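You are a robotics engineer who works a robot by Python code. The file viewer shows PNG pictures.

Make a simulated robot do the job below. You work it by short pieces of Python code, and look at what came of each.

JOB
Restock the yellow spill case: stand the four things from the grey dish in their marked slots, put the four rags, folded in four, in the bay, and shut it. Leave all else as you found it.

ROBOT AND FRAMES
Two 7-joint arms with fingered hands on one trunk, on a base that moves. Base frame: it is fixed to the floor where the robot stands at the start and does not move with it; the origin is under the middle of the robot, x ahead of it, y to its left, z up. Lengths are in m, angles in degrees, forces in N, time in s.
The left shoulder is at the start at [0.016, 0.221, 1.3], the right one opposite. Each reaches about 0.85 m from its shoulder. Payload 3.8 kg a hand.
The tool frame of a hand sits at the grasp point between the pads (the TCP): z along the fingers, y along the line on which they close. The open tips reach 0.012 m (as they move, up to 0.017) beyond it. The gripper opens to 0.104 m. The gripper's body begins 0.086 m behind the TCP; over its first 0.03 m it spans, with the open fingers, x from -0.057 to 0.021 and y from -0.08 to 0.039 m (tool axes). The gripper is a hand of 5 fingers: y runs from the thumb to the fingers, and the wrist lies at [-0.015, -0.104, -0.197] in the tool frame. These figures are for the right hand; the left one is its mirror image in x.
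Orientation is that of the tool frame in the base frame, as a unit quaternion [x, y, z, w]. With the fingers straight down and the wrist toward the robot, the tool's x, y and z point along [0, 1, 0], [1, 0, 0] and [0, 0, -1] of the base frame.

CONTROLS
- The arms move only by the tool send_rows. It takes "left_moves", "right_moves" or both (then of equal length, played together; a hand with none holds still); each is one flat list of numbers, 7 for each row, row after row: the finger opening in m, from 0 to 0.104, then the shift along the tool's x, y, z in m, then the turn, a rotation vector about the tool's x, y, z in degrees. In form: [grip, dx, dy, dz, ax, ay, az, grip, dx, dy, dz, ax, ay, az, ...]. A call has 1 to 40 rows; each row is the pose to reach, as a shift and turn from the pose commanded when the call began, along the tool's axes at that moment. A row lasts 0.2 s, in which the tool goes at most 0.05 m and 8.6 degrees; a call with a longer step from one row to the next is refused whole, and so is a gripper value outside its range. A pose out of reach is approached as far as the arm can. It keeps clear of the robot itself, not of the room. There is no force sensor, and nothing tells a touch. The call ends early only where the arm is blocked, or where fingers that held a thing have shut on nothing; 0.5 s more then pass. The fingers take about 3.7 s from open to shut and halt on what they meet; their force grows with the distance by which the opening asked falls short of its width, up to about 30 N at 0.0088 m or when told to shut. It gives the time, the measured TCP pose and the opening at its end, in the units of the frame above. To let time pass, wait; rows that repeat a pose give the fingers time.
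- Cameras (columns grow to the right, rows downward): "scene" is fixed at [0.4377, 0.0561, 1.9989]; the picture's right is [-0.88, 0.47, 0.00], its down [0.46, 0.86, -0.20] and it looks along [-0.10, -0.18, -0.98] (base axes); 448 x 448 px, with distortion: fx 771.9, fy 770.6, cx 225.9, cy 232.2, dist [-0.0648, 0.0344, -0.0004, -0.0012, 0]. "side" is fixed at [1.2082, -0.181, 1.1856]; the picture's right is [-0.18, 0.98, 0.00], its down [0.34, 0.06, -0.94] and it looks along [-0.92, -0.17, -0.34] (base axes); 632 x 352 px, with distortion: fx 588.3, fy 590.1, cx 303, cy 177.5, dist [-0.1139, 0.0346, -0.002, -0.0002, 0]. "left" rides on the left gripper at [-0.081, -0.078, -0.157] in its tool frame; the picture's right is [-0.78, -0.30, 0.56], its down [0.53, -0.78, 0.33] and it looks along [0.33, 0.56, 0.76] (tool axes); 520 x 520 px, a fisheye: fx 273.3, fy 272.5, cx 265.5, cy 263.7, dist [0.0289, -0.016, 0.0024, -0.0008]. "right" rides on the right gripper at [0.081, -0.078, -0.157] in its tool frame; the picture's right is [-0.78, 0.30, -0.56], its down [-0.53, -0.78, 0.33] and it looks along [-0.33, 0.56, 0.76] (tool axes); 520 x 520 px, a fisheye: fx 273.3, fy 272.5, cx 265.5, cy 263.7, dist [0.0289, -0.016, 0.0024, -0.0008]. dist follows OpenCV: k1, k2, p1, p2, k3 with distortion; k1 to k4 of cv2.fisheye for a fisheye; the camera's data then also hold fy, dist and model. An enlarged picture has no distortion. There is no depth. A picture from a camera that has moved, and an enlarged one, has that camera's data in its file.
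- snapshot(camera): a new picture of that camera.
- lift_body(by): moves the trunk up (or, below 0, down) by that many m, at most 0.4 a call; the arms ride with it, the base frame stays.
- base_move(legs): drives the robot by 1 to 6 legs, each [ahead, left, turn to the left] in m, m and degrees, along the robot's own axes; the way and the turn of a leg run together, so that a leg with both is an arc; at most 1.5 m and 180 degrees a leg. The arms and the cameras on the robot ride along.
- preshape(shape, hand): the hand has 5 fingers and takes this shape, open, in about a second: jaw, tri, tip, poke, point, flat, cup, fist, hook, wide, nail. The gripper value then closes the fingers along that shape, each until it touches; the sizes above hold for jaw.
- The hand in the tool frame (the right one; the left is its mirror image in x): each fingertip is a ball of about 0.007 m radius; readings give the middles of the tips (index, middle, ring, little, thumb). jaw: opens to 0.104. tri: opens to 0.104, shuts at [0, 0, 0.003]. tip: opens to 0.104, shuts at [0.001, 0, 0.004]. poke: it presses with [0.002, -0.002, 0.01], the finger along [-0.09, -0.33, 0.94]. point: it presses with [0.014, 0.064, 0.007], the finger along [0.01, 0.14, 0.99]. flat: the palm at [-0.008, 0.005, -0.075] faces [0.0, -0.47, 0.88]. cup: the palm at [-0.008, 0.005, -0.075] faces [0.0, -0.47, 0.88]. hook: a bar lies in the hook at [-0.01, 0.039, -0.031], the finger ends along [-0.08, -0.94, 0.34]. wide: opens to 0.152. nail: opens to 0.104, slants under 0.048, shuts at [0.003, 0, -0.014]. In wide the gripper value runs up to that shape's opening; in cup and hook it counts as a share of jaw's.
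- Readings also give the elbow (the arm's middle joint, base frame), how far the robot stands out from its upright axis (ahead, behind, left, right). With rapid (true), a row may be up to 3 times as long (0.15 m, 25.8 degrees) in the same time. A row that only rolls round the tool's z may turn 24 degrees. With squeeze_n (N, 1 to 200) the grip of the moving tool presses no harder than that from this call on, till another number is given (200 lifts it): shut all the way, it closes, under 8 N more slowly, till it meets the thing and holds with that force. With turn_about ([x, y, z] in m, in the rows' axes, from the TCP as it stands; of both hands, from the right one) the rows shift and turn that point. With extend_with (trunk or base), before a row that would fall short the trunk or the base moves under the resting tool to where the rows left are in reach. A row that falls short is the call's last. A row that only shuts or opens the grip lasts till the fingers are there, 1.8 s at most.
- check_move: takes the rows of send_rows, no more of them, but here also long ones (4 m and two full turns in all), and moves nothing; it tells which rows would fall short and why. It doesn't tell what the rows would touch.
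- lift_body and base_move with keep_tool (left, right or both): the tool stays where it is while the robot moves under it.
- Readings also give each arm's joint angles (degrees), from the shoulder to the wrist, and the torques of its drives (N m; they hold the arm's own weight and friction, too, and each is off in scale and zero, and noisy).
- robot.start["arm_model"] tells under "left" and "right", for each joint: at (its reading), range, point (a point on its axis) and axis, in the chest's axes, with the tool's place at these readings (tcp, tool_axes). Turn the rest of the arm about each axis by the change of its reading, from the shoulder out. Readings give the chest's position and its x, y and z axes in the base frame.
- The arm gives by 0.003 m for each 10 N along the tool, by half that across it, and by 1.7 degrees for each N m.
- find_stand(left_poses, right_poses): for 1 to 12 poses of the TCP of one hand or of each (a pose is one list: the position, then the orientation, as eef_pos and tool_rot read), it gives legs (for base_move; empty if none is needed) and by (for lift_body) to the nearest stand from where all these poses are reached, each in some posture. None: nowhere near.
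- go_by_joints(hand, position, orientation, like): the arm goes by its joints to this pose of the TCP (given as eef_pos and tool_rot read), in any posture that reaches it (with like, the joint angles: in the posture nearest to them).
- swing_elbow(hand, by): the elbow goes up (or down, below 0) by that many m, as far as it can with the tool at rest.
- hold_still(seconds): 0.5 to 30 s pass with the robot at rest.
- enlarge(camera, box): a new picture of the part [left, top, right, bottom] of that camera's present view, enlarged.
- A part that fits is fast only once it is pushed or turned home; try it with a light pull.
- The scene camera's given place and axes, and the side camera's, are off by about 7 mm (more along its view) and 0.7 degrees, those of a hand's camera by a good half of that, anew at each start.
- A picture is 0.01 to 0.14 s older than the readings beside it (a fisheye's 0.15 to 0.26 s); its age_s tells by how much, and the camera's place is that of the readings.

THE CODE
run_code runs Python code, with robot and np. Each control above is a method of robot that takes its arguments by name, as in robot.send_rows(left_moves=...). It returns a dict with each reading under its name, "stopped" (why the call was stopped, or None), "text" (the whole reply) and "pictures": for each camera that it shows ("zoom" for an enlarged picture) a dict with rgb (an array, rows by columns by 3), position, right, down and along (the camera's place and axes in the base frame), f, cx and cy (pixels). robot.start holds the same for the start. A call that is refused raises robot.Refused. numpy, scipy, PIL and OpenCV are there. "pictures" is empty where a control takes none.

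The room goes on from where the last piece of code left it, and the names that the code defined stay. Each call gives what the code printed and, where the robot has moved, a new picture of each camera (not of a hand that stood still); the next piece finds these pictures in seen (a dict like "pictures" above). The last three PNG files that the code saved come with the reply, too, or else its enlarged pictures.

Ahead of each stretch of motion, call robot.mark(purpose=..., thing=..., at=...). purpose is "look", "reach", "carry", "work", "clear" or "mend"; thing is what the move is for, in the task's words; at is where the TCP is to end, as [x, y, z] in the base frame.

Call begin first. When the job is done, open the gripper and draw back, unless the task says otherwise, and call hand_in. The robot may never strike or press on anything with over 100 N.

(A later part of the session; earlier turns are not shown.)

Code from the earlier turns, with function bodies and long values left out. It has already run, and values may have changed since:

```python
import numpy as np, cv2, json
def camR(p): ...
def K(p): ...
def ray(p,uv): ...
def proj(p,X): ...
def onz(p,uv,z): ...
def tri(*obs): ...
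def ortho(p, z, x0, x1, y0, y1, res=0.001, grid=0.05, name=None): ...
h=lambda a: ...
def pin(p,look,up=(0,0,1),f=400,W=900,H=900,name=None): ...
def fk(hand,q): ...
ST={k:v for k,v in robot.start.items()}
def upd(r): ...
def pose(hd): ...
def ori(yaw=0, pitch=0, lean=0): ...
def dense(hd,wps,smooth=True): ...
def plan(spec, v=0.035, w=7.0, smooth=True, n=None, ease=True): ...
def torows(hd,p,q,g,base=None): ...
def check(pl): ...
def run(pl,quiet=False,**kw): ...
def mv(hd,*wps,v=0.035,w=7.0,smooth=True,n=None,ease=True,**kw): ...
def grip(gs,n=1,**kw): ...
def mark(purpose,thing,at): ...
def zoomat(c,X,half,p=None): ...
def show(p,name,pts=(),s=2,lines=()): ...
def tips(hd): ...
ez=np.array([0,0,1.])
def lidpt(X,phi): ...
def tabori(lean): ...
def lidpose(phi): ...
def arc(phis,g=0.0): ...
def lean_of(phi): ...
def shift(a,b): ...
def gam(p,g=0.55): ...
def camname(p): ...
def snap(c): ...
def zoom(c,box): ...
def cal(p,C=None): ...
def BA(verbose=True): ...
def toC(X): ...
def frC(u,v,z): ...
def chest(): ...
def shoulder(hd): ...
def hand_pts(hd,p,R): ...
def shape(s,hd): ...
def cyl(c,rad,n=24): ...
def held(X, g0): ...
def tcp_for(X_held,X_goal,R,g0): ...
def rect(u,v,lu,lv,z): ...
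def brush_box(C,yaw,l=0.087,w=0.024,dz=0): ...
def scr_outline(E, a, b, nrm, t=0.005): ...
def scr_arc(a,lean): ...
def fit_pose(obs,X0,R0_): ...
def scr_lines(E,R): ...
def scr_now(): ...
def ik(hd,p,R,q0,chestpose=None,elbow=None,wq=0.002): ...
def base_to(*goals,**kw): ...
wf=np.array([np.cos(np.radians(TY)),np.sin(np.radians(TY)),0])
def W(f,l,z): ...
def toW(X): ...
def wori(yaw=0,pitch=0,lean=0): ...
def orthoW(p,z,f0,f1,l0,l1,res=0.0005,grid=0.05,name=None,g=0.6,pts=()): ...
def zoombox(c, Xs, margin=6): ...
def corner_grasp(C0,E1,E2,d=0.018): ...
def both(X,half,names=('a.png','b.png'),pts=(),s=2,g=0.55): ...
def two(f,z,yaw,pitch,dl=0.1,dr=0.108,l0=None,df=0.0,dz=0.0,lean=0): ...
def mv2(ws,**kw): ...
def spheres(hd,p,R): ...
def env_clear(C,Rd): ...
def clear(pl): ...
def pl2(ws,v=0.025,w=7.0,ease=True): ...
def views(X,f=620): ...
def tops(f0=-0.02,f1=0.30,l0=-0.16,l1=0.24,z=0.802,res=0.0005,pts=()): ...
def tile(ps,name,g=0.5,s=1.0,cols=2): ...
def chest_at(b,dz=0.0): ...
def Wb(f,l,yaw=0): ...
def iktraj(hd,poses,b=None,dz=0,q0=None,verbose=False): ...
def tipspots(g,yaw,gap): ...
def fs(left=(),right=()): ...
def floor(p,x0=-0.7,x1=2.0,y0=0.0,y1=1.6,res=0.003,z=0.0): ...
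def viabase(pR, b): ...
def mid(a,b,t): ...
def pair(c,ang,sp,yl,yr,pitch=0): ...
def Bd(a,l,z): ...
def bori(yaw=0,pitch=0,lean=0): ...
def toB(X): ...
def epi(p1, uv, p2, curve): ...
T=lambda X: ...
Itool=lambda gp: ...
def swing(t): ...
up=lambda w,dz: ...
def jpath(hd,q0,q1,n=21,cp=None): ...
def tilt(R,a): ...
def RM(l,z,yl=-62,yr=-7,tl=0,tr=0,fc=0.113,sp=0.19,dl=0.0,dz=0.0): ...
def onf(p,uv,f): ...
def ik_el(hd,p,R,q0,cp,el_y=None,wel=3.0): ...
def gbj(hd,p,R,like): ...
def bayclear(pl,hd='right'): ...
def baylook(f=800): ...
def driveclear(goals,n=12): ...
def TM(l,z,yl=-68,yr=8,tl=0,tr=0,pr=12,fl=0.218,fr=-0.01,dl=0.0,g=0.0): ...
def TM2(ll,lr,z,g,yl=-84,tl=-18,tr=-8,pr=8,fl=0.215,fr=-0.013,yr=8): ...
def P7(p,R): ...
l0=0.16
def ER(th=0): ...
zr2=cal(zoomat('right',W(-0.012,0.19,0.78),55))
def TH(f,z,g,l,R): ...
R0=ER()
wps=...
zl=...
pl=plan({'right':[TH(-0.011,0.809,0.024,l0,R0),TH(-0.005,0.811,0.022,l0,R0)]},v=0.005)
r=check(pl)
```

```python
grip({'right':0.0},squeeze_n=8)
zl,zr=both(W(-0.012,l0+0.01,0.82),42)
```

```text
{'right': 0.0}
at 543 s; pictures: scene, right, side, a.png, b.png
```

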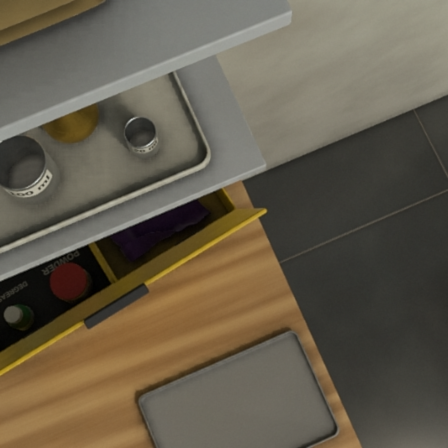

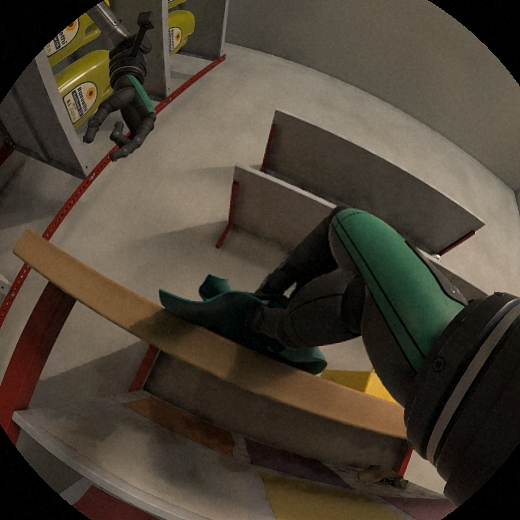

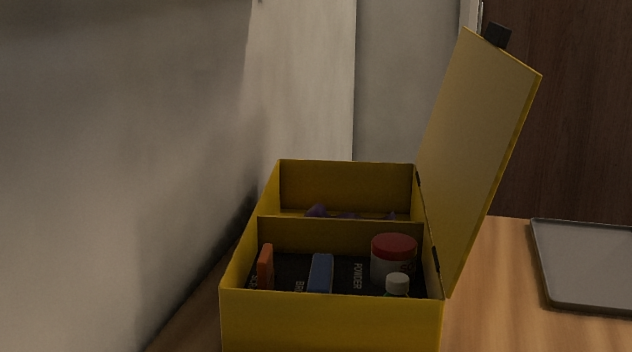

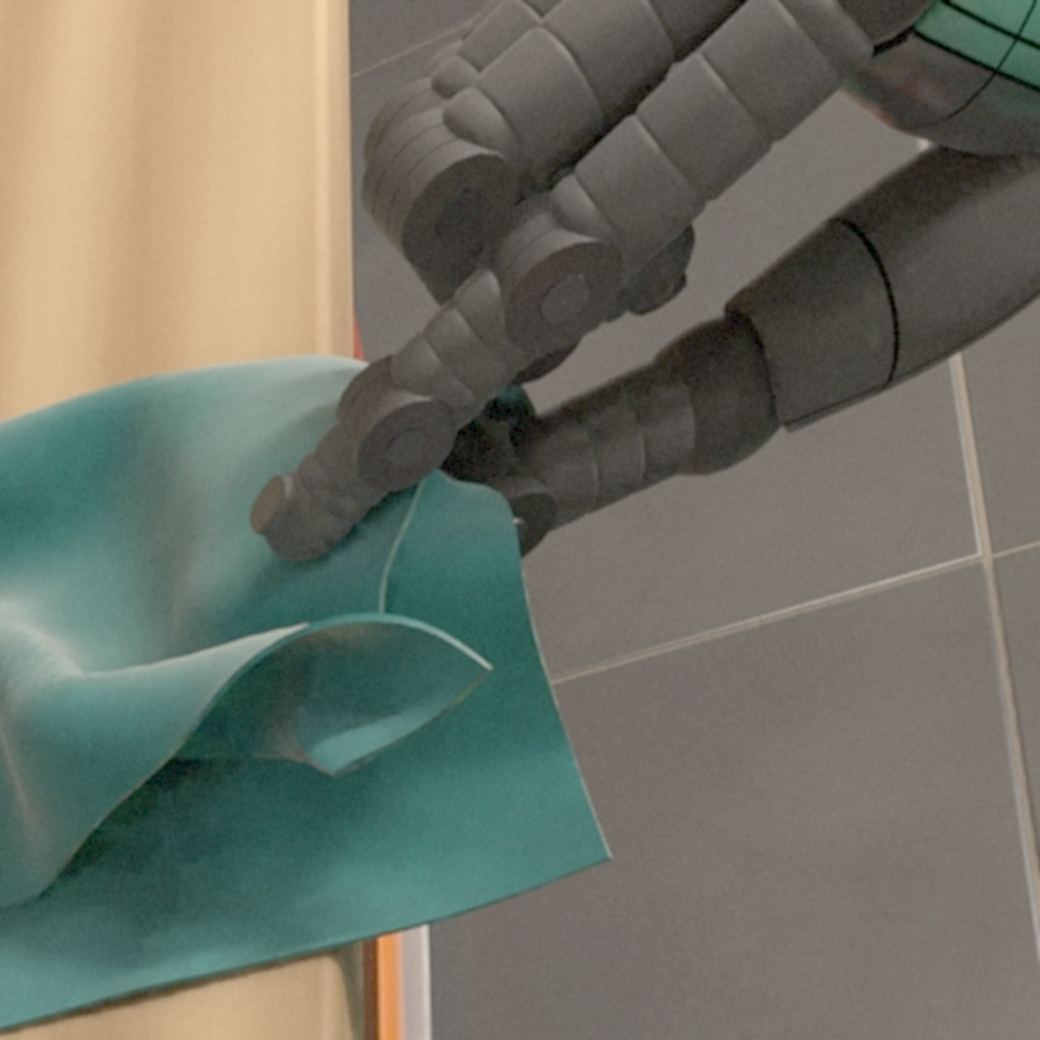

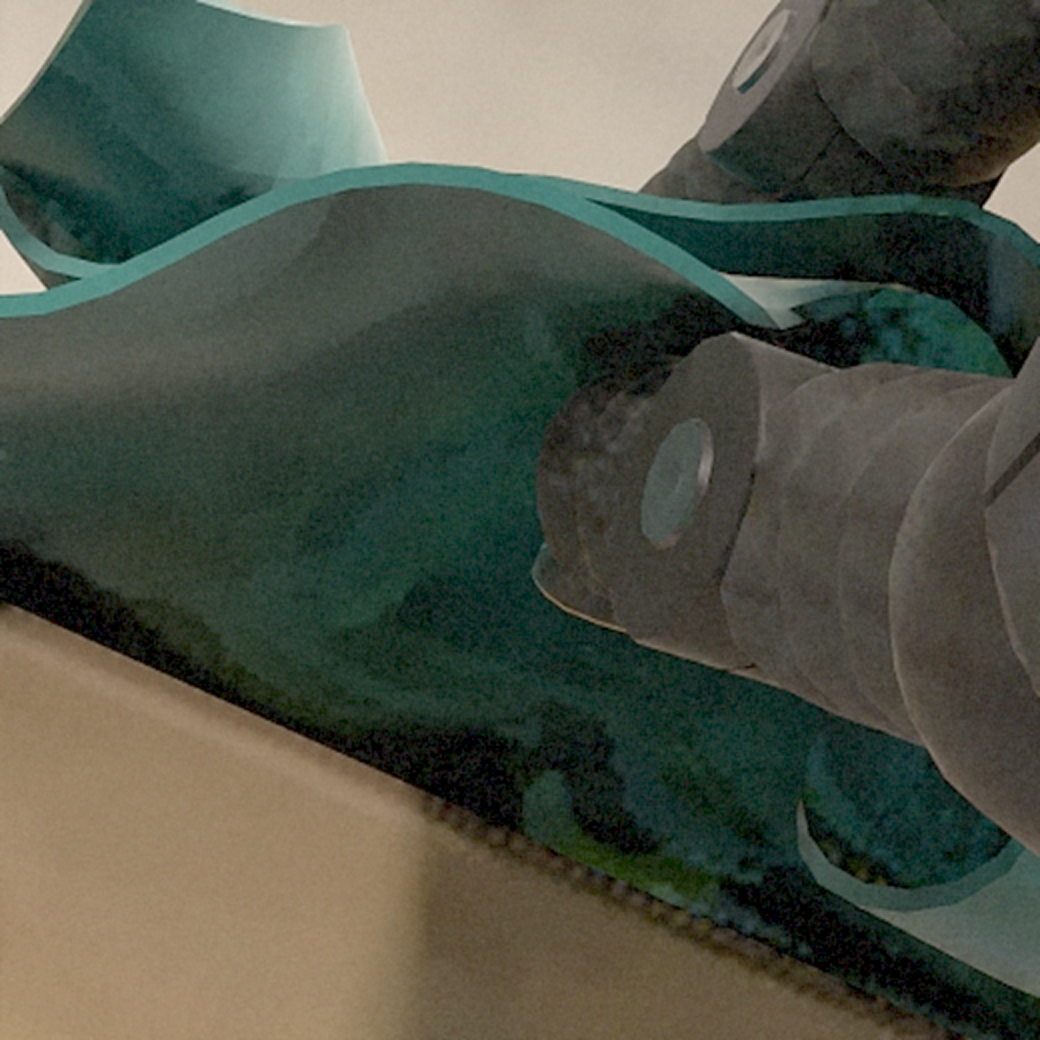

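```python
pl=plan({'right':[(W(-0.05,l0-0.002,0.862),ER(12),0.0),(W(-0.085,l0-0.005,0.925),ER(45),0.0)]},v=0.02)
r=check(pl); clear(pl)
if 'every row' in r['text']:
    mark('work','teal rag',pl['right'][0][-1]); run(pl,squeeze_n=8)
    ql,qr=views(W(0.0,0.15,0.85),f=900); zl=cal(zoomat('left',W(0.0,0.15,0.85),55)); show(gam(zl),'c.png',s=2)
```

```text
every row is in reach
right fingertips at the last pose, as now bent (base frame): [[1.041, 0.269, 0.925], [1.013, 0.307, 0.961], [0.995, 0.31, 0.961], [0.982, 0.311, 0.963], [1.039, 0.282, 0.917]]
clear {'lid': 0.422, 'shelf': 0.493, 'wall': 0.655, 'case': 0.431, 'hands': 0.28}
right rows 9 at [1.0378 0.2771 0.9259] err mm [-0.2  0.4  0.9] deg 0.2 grip 0.0 elbow [0.8579, 0.78, 1.0411] q [-30.5, 25.7, -16.2, 128.8, 2.1, -15.3, 26.1]
at 546 s; pictures: scene, right, side, a.png, b.png, c.png
```

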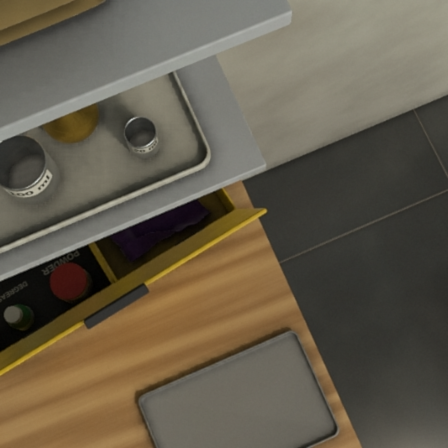

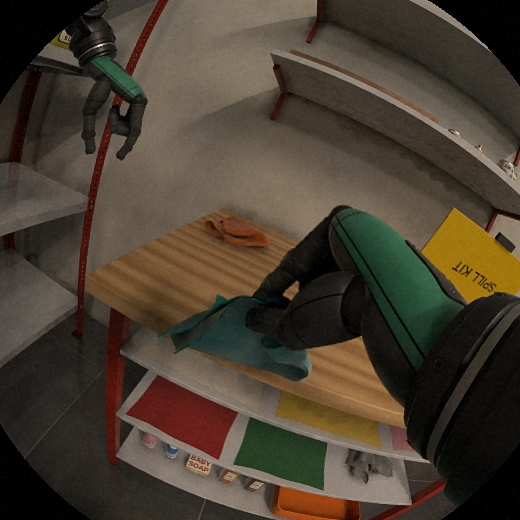

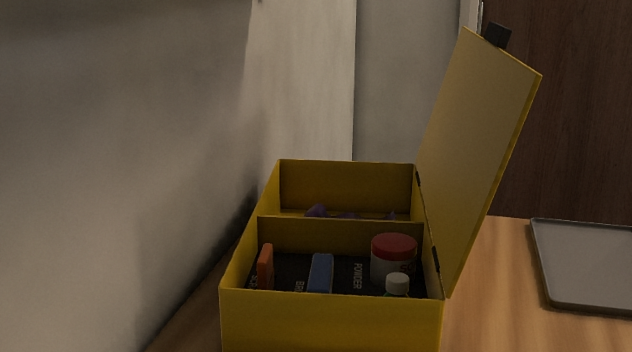

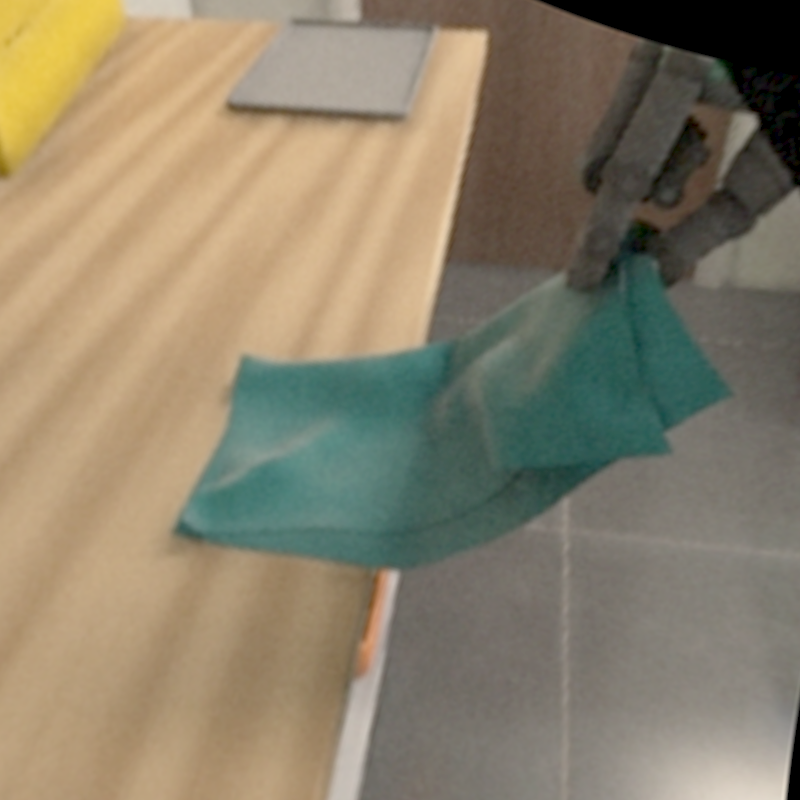

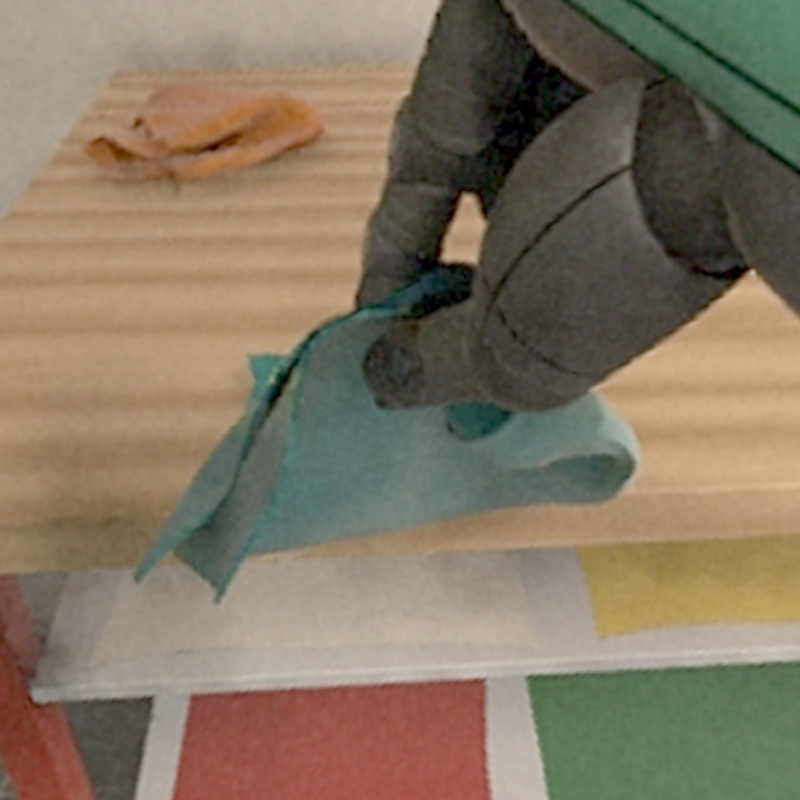

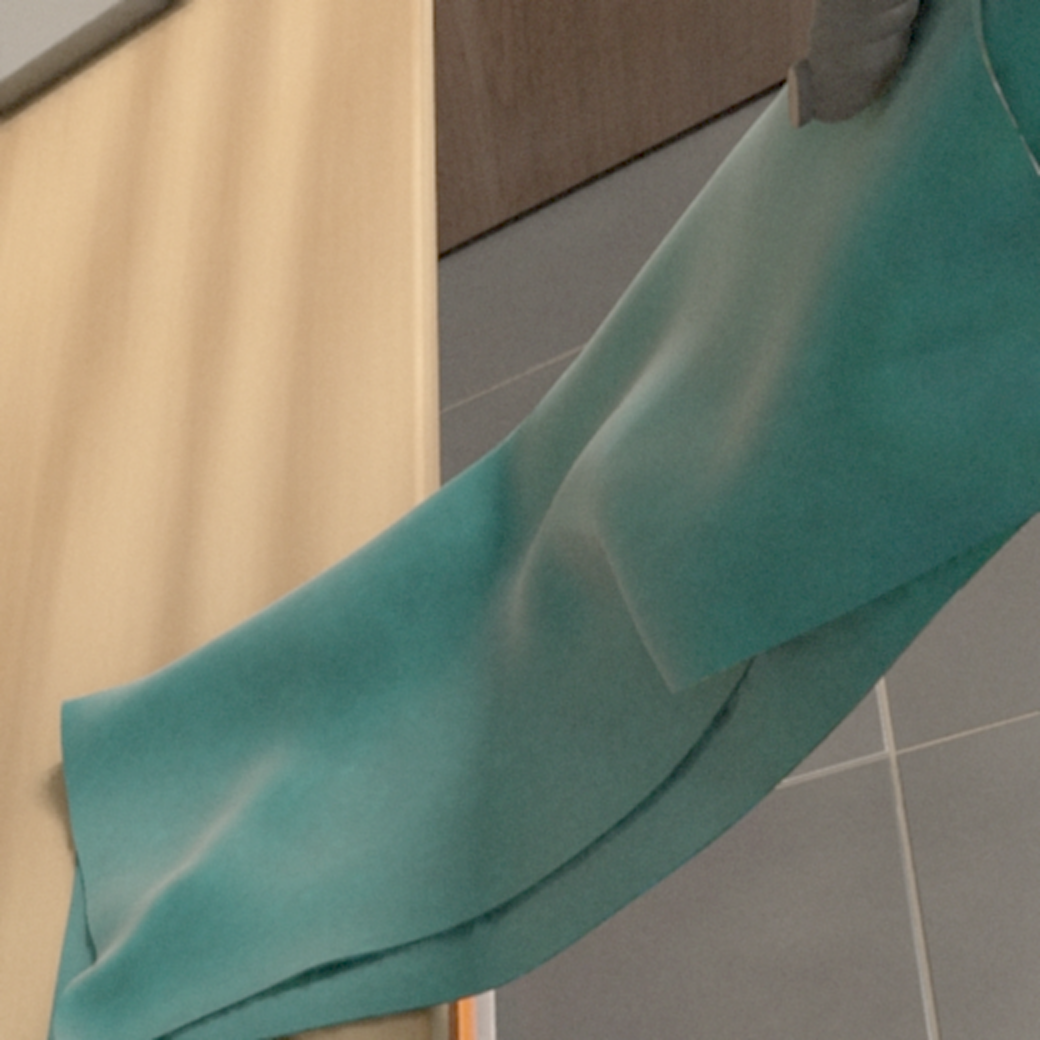

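```python
print('D',toW(onz(ql,(172,533),0.803)),'closed',toW(onz(ql,(243,357),0.822)),'open at edge',toW(onz(ql,(375,566),0.803)))
for n,a,b in [('C',(733,396),(218,603)),('B',(670,452),(137,581))]:
    X,res=tri((ql,a),(qr,b)); print(n,toW(X),res)
l1=0.15
pl=plan({'right':[(W(-0.04,0.153,0.932),ER(68),0.0),(W(0.012,l1,0.915),ER(92),0.0),(W(0.055,l1,0.876),ER(110),0.0),(W(0.078,l1,0.845),ER(120),0.0)]},v=0.02)
r=check(pl); clear(pl)
out,e,m=iktraj('right',list(zip(*pl['right'][:2]))); print(out[-1][0],e,m)
```

```text
D [0.1008 0.2063 0.803 ] closed [0.0972 0.0892 0.822 ] open at edge [0.0026 0.213  0.803 ]
C [-0.1375  0.1906  0.8986] [0.0007 0.0007]
B [-0.1148  0.2111  0.8838] [0.0015 0.0015]
every row is in reach
right fingertips at the last pose, as now bent (base frame): [[1.024, 0.112, 0.837], [0.988, 0.084, 0.884], [0.971, 0.086, 0.886], [0.958, 0.088, 0.886], [1.022, 0.123, 0.847]]
clear {'lid': 0.203, 'shelf': 0.257, 'wall': 0.481, 'case': 0.277, 'hands': 0.208}
[ 51.8   3.1 -26.6  35.7  41.9 -81.5  15.6] 0.0 [ 38.  26. 120.  14. 122.  30. 142.]
at 546 s; pictures: scene, side
```

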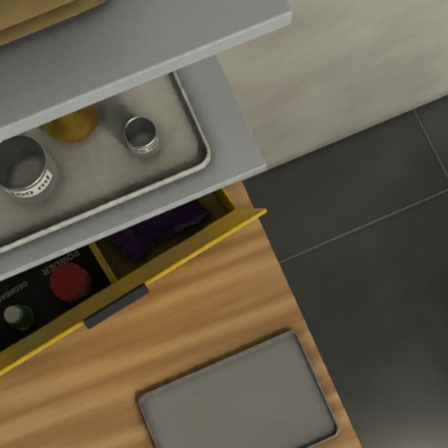

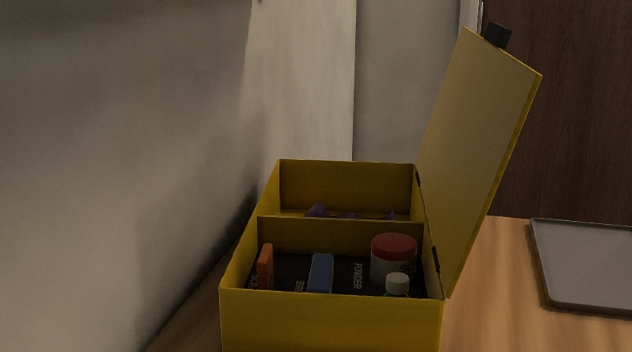

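```python
mark('work','teal rag',pl['right'][0][-1]); run(pl,squeeze_n=8)
ql,qr=views(W(0.04,0.15,0.82),f=900); zl=cal(zoomat('left',W(0.04,0.15,0.82),45)); show(gam(zl),'c.png',s=2)
```

```text
right rows 13 at [1.0205 0.1146 0.8441] err mm [-0.6  0.1 -0.9] deg 0.2 grip 0.0 elbow [0.916, 0.4061, 1.116] q [52.2, 3.3, -27.7, 35.1, 42.9, -81.2, 15.7]
at 549 s; pictures: scene, right, side, a.png, b.png, c.png
```

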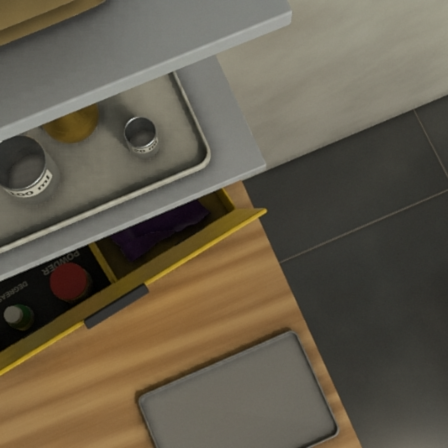

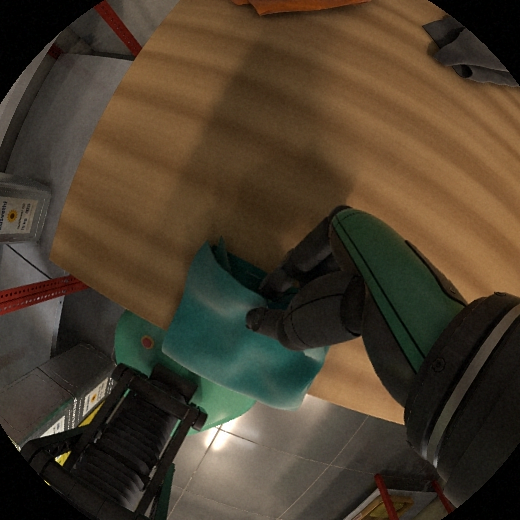

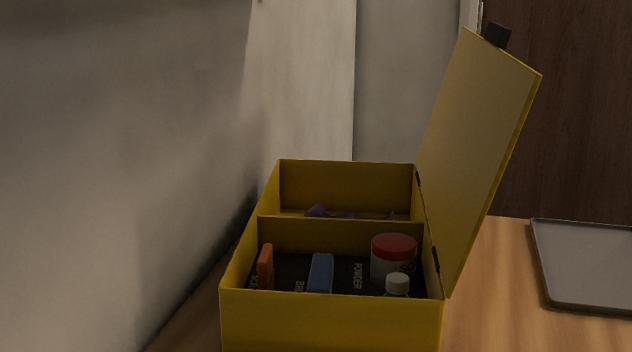

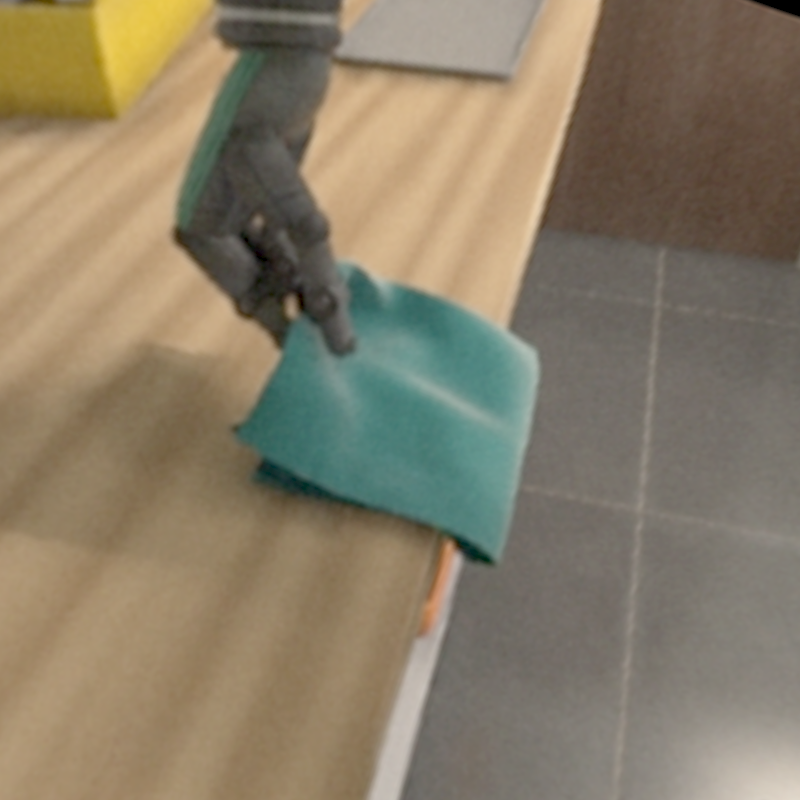

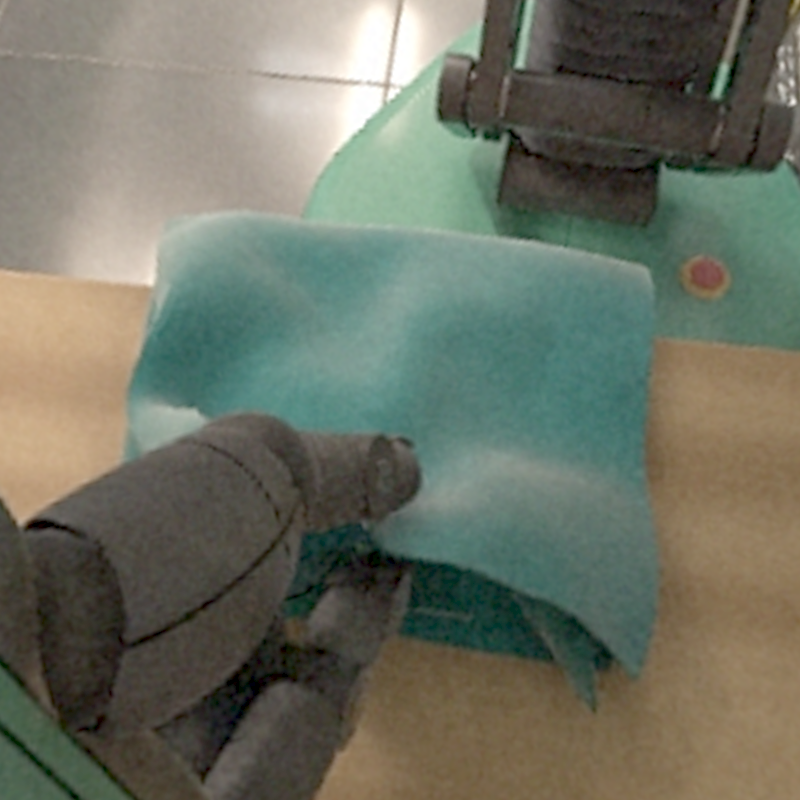

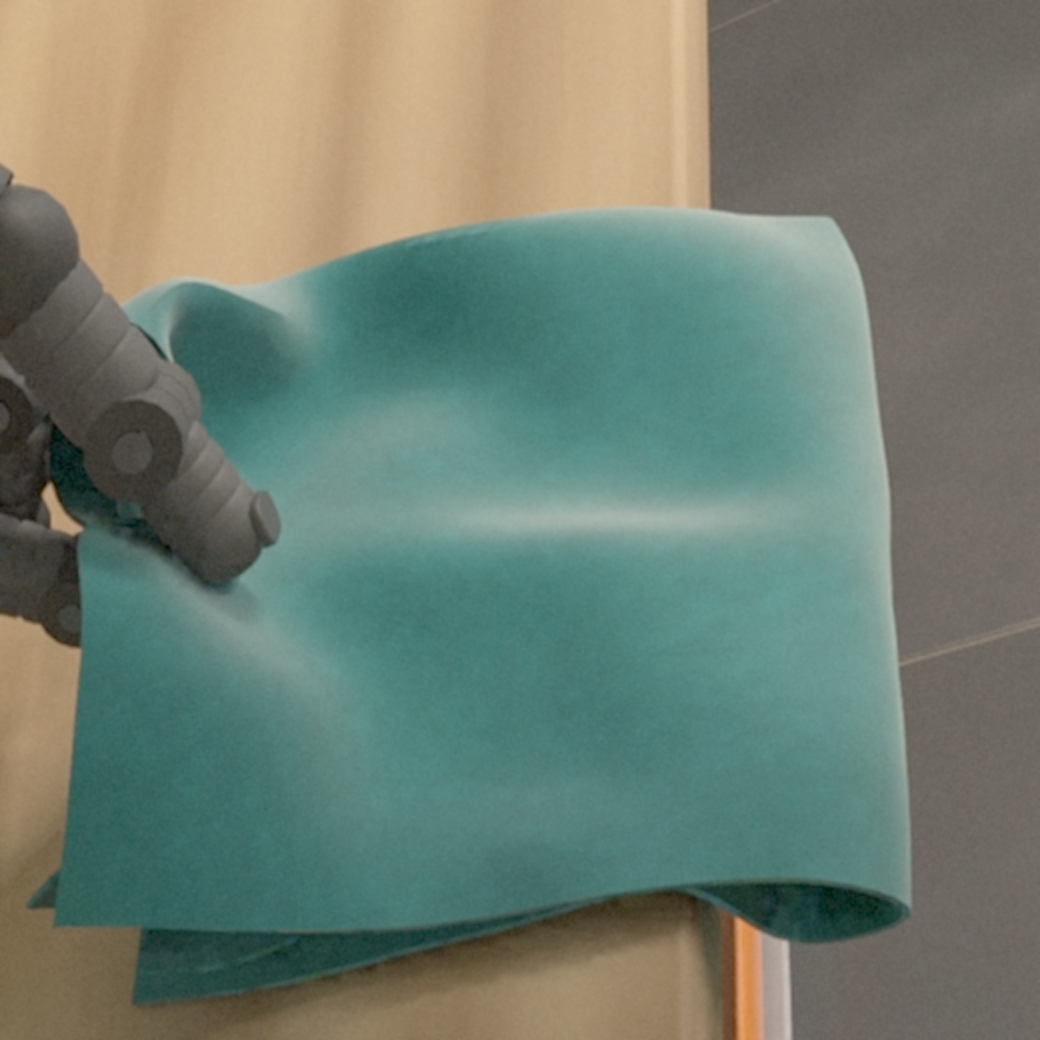

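```python
pl=plan({'right':[(W(0.079,l1,0.838),ER(120),0.012),(W(0.092,l1-0.003,0.84),ER(116),0.024),(W(0.112,l1-0.008,0.856),ER(106),0.032),(W(0.085,l1-0.006,0.905),ER(85),0.04),(W(0.0,l1-0.004,0.905),ER(48),0.048)]},v=[0.008,0.012,0.015,0.03,0.035],w=8)
r=check(pl); clear(pl)
if 'every row' in r['text']:
    mark('clear','teal rag',pl['right'][0][-1]); run(pl)
    ql,qr=views(W(0.04,0.15,0.82),f=900); zl=cal(zoomat('left',W(0.04,0.15,0.82),45)); show(gam(zl),'c.png',s=2)
```

```text
every row is in reach
right fingertips at the last pose, as now bent (base frame): [[1.026, 0.186, 0.905], [0.995, 0.222, 0.948], [0.978, 0.225, 0.948], [0.965, 0.226, 0.947], [1.024, 0.198, 0.896]]
clear {'lid': 0.202, 'shelf': 0.259, 'wall': 0.467, 'case': 0.26, 'hands': 0.211}
right rows 14 at [1.0231 0.1923 0.9053] err mm [ 0.3 -0.3  0.3] deg 0.2 grip 0.0472 elbow [0.8532, 0.694, 1.012] q [-11.1, 24.2, -19.6, 114.3, 14.5, -21.3, 20.2]
at 553 s; pictures: scene, right, side, a.png, b.png, c.png
```

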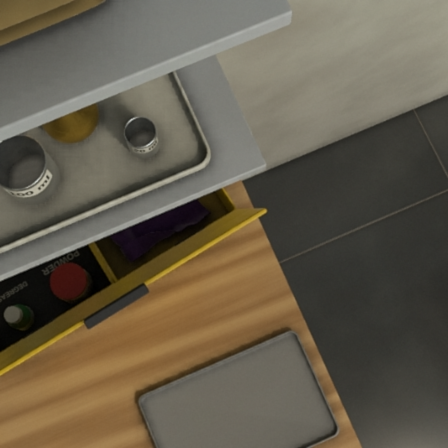

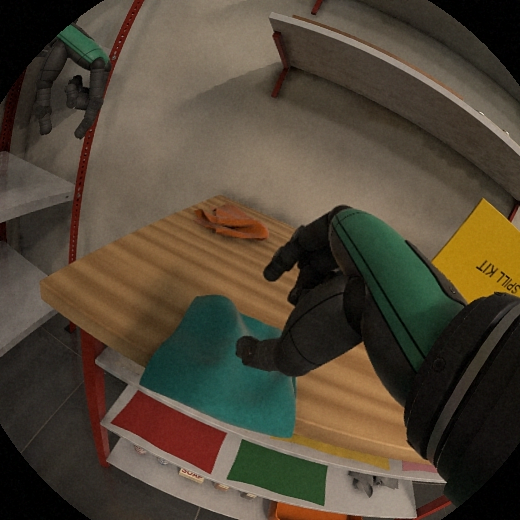

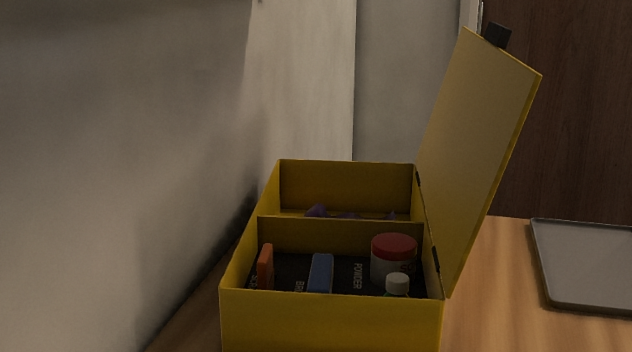

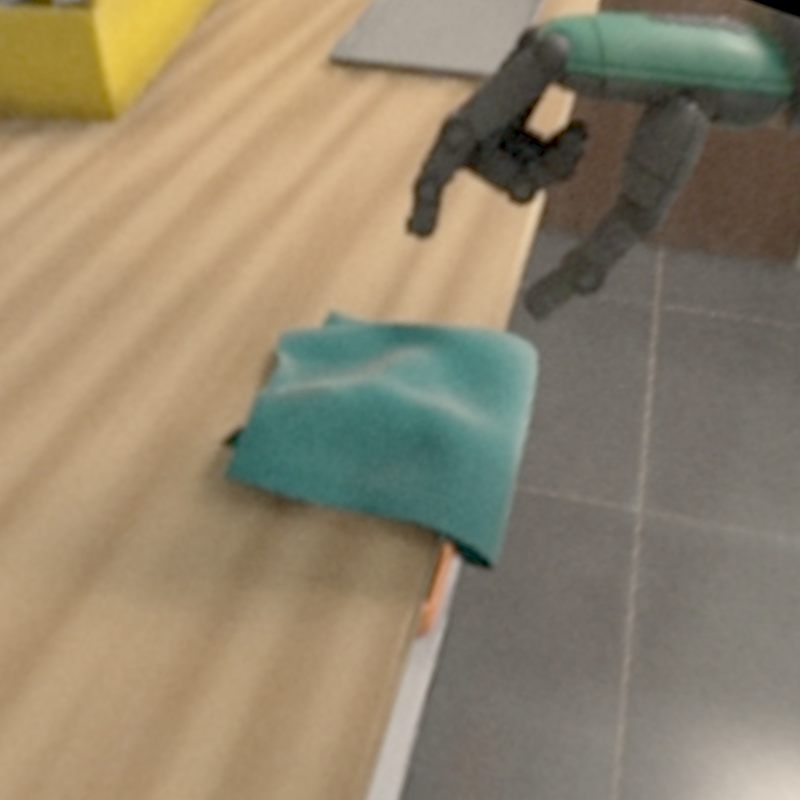

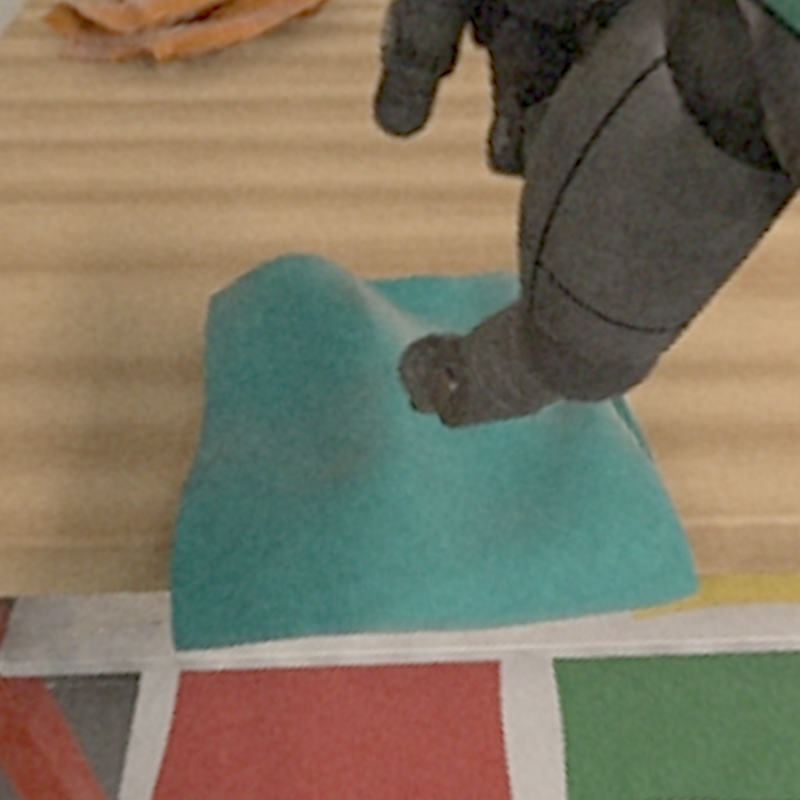

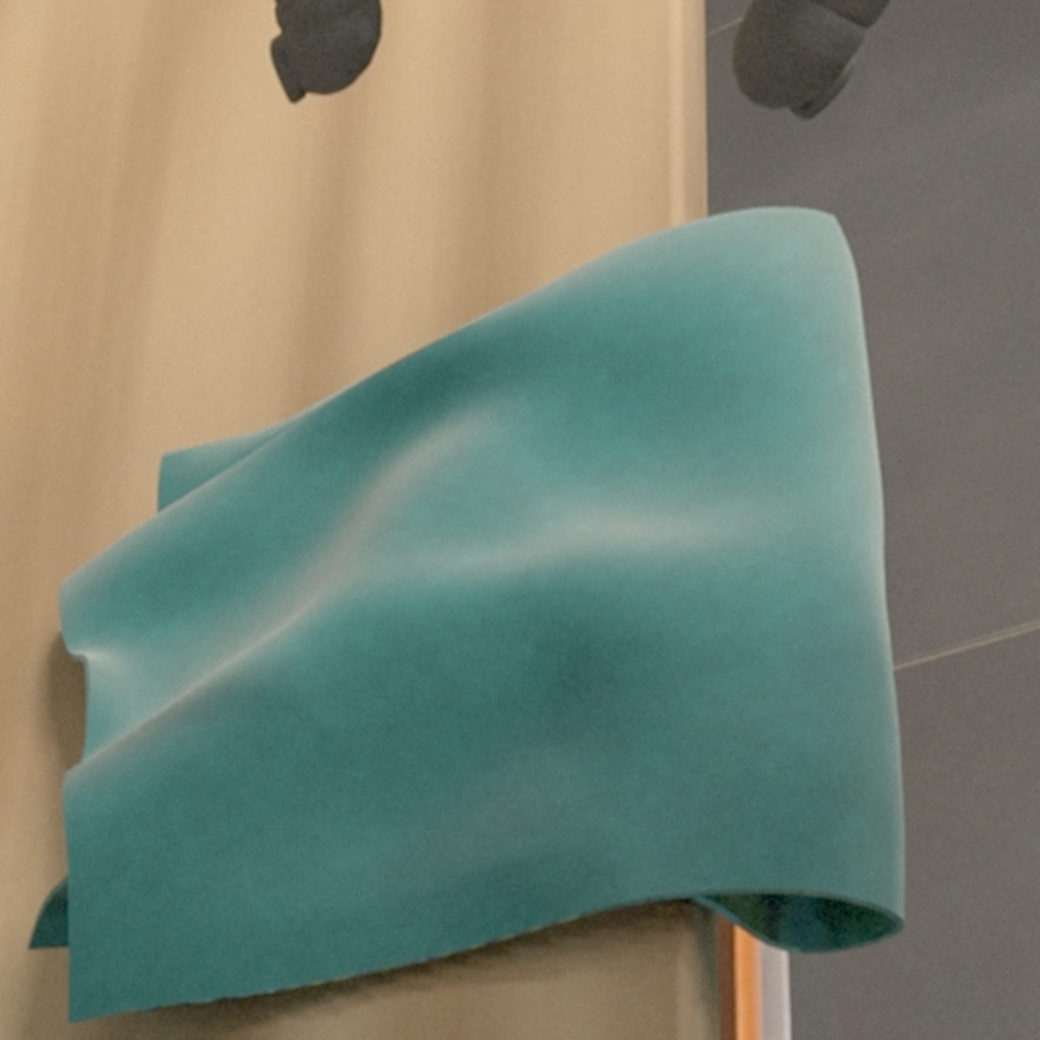

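```python
l2=0.15
def spine_plan(l2,zb=0.764):
    R0=ER()
    return plan({'right':[(W(-0.045,l2-0.005,0.862),ER(18),0.054),TH(-0.052,zb+0.006,0.054,l2-0.005,ER(2)),TH(-0.036,zb,0.054,l2-0.002,R0),TH(-0.013,zb,0.054,l2,R0),TH(-0.009,zb+0.014,0.044,l2,R0),TH(-0.009,0.797,0.028,l2,R0),TH(-0.007,0.803,0.024,l2,R0)]},v=[0.035,0.03,0.012,0.012,0.008,0.008,0.006],w=8)
pl=spine_plan(l2); r=check(pl); clear(pl)
if 'every row' in r['text']:
    mark('reach','teal rag',pl['right'][0][-1]); run(pl)
    zl,zr=both(W(-0.012,l2,0.81),42); print([toW(t) for t in tips('right')])
```

```text
every row is in reach
right fingertips at the last pose, as now bent (base frame): [[1.03, 0.191, 0.852], [1.004, 0.241, 0.827], [0.987, 0.245, 0.825], [0.974, 0.248, 0.824], [1.026, 0.202, 0.791]]
clear {'lid': 0.363, 'shelf': 0.44, 'wall': 0.637, 'case': 0.399, 'hands': 0.259}
right rows 15 at [1.0267 0.2001 0.8225] err mm [-0.4  0.3 -0.4] deg 0.3 grip 0.0238 elbow [0.9229, 0.6249, 0.9908] q [1.2, 8.3, -23.1, 52.4, 0.5, 68.6, 7.9]
[array([-0.0021,  0.1528,  0.8391]), array([-0.0482,  0.1237,  0.8267]), array([-0.049 ,  0.1049,  0.8251]), array([-0.0524,  0.0926,  0.8251]), array([-0.0092,  0.1495,  0.8023])]
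at 556 s; pictures: scene, right, side, a.png, b.png
```

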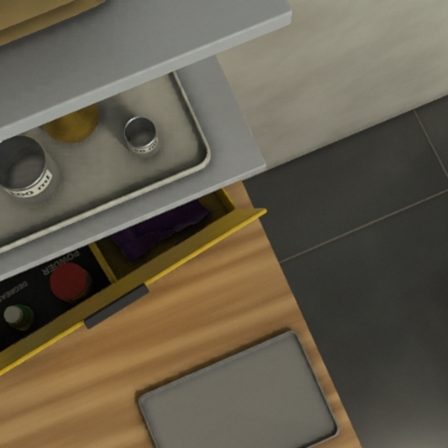

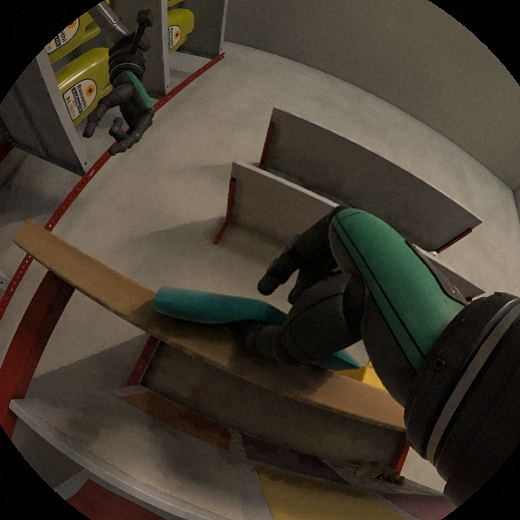

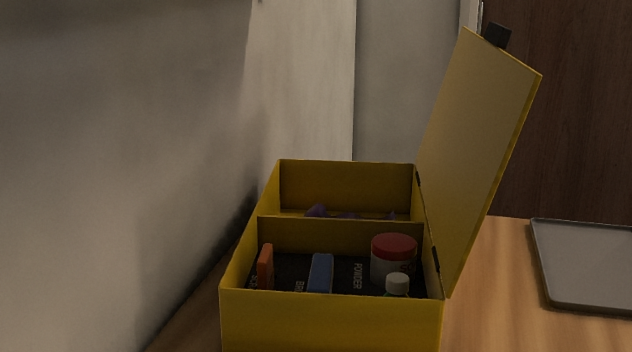

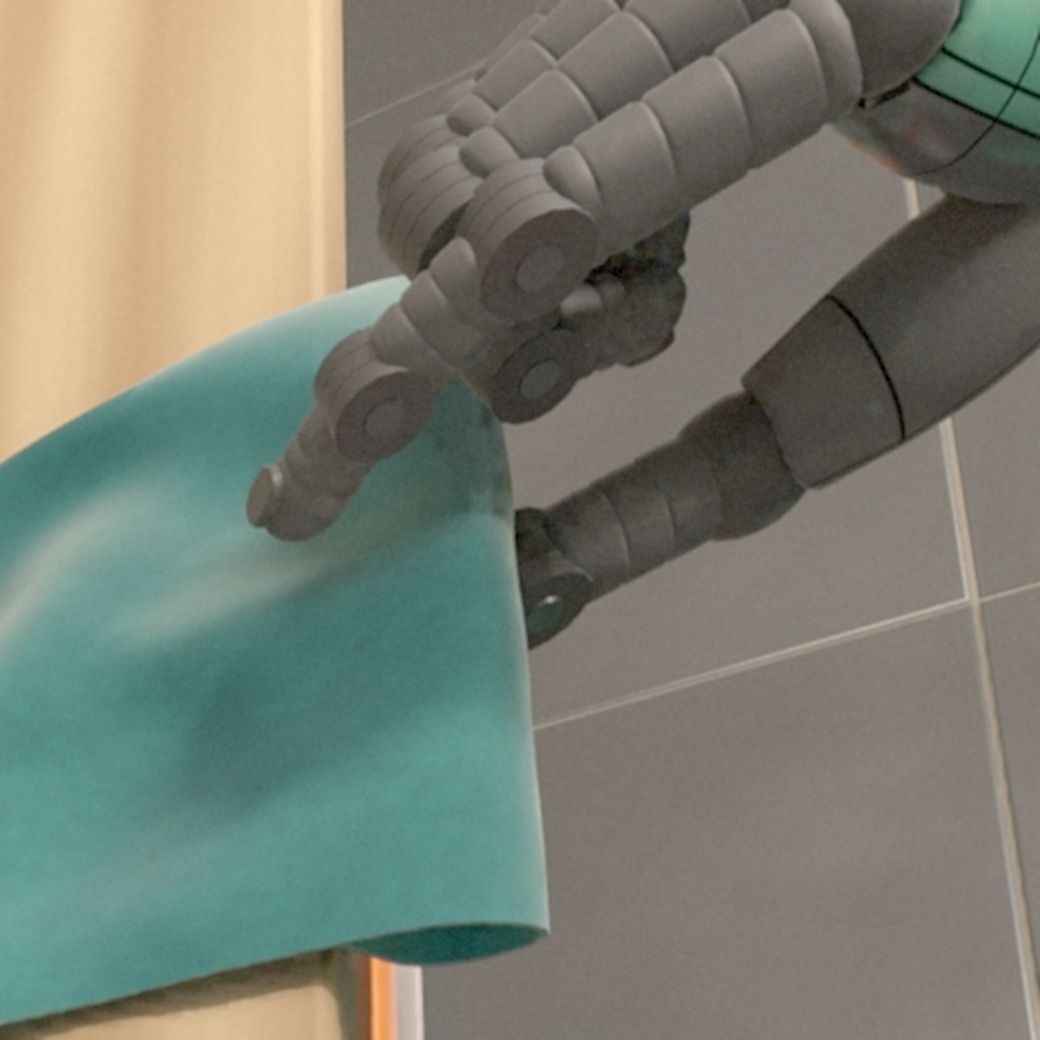

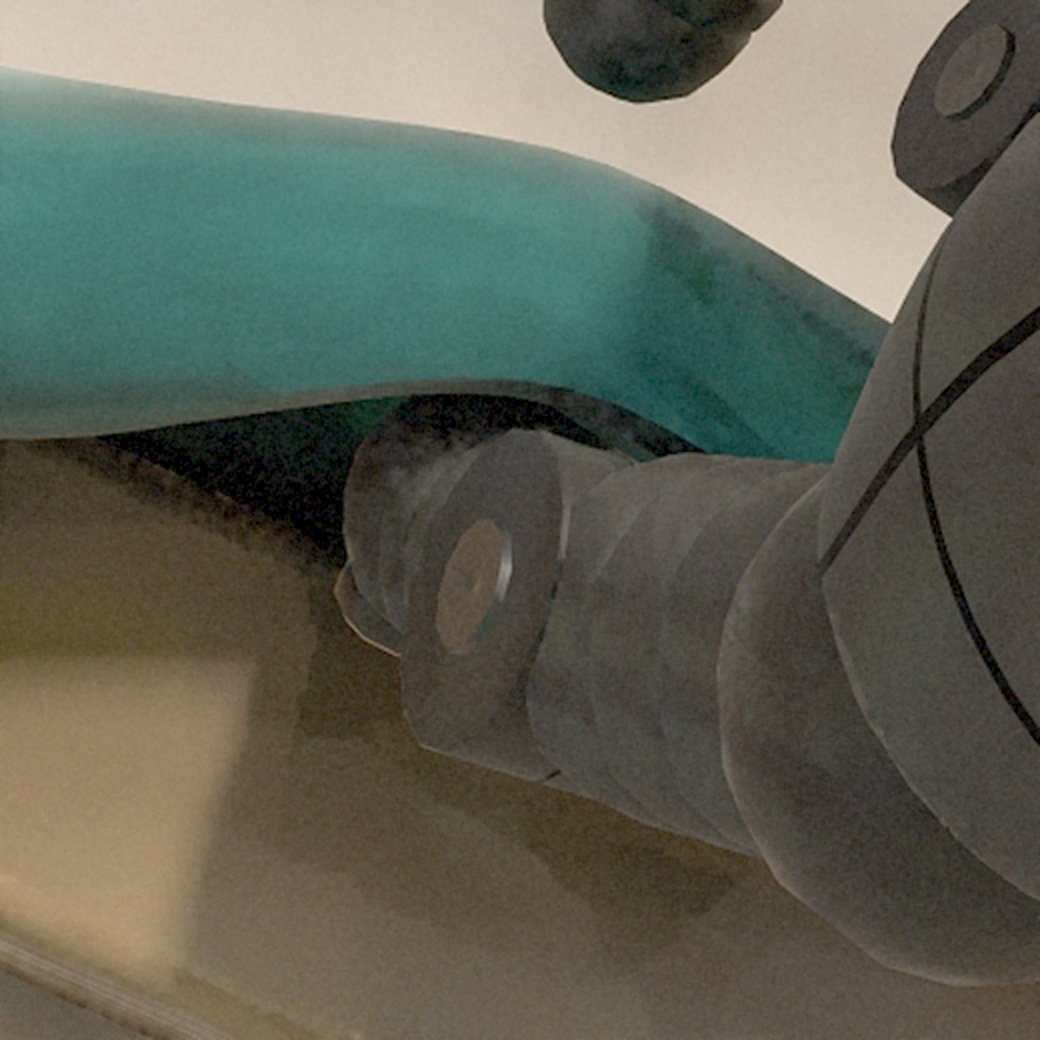

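```python
p,_=pose('right')
for yw in (0,4,8,12):
    pl=plan({'right':[(p+wf*0.002+ez*0.003,wori(yw,76),0.022)]},w=6)
    r=robot.check_move(right_moves=torows('right',*pl['right'])); print(yw,r['text'].split('\n')[0])
```

```text
0 every row is in reach
4 every row is in reach
8 every row is in reach
12 every row is in reach
at 556 s; pictures: scene, side
```

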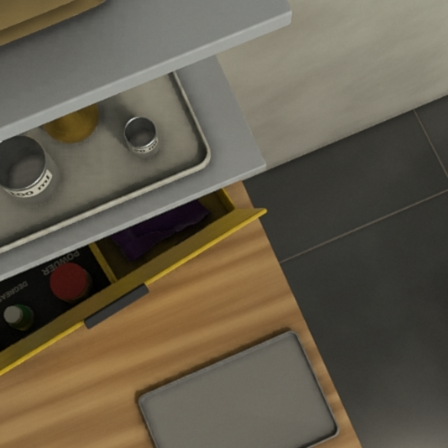

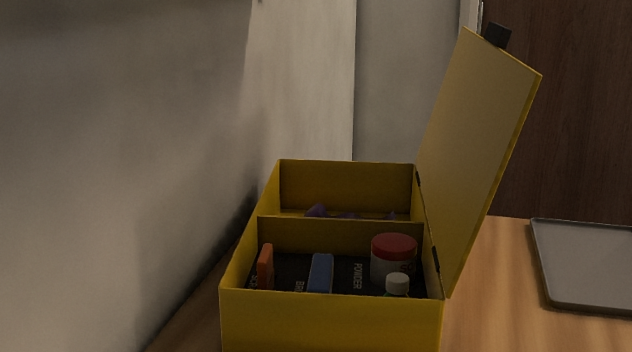

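```python
mv('right',(p+wf*0.002+ez*0.003,wori(2,77),0.021),w=7); grip({'right':0.0},squeeze_n=10)
pl=plan({'right':[(W(-0.003,l2,0.87),wori(0,64),0.0),(W(0.0,l2-0.015,0.93),wori(0,44),0.0),(Bd(0.45,-0.19,0.975),bori(4,24),0.0),(Bd(0.425,-0.345,0.985),bori(4,15),0.0)]},v=[0.02,0.022,0.03,0.04],w=8)
r=check(pl); clear(pl)
if 'every row' in r['text']:
    mark('carry','teal rag',pl['right'][0][-1]); run(pl,squeeze_n=10); print(ST['stands out'],toB(np.array(ST['right_elbow'])))
    X=pose('right')[0]-ez*0.055
    ql,qr=views(X,f=900); zl=cal(zoomat('left',X,35)); show(gam(zl),'c.png',s=2)
```

```text
right rows 4 at [1.0267 0.1979 0.8255] err mm [ 0.1 -0.2  0. ] deg 0.4 grip 0.0205 elbow [0.9789, 0.6539, 0.9901] q [-6.5, -2.5, -14.8, 59.9, 5.2, 62.1, -9.4]
{'right': 0.0}
right hand would fall short: row 9, 10, 11, 12, 13, 14 (row 9: joint 5 at its end (1 is at the shoulder); short by 0.021 m and 4.0 degrees; another posture of the arm reaches the last pose; with extend_with the robot looks for a place from which the rows are in reach)
right fingertips at the last pose, as now bent (base frame): [[0.78, 0.255, 0.981], [0.766, 0.279, 1.036], [0.751, 0.285, 1.043], [0.74, 0.288, 1.049], [0.774, 0.267, 0.98]]
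clear {'lid': 0.296, 'shelf': 0.398, 'wall': 0.634, 'case': 0.379, 'hands': 0.255}
at 560 s; pictures: scene, right, side
```

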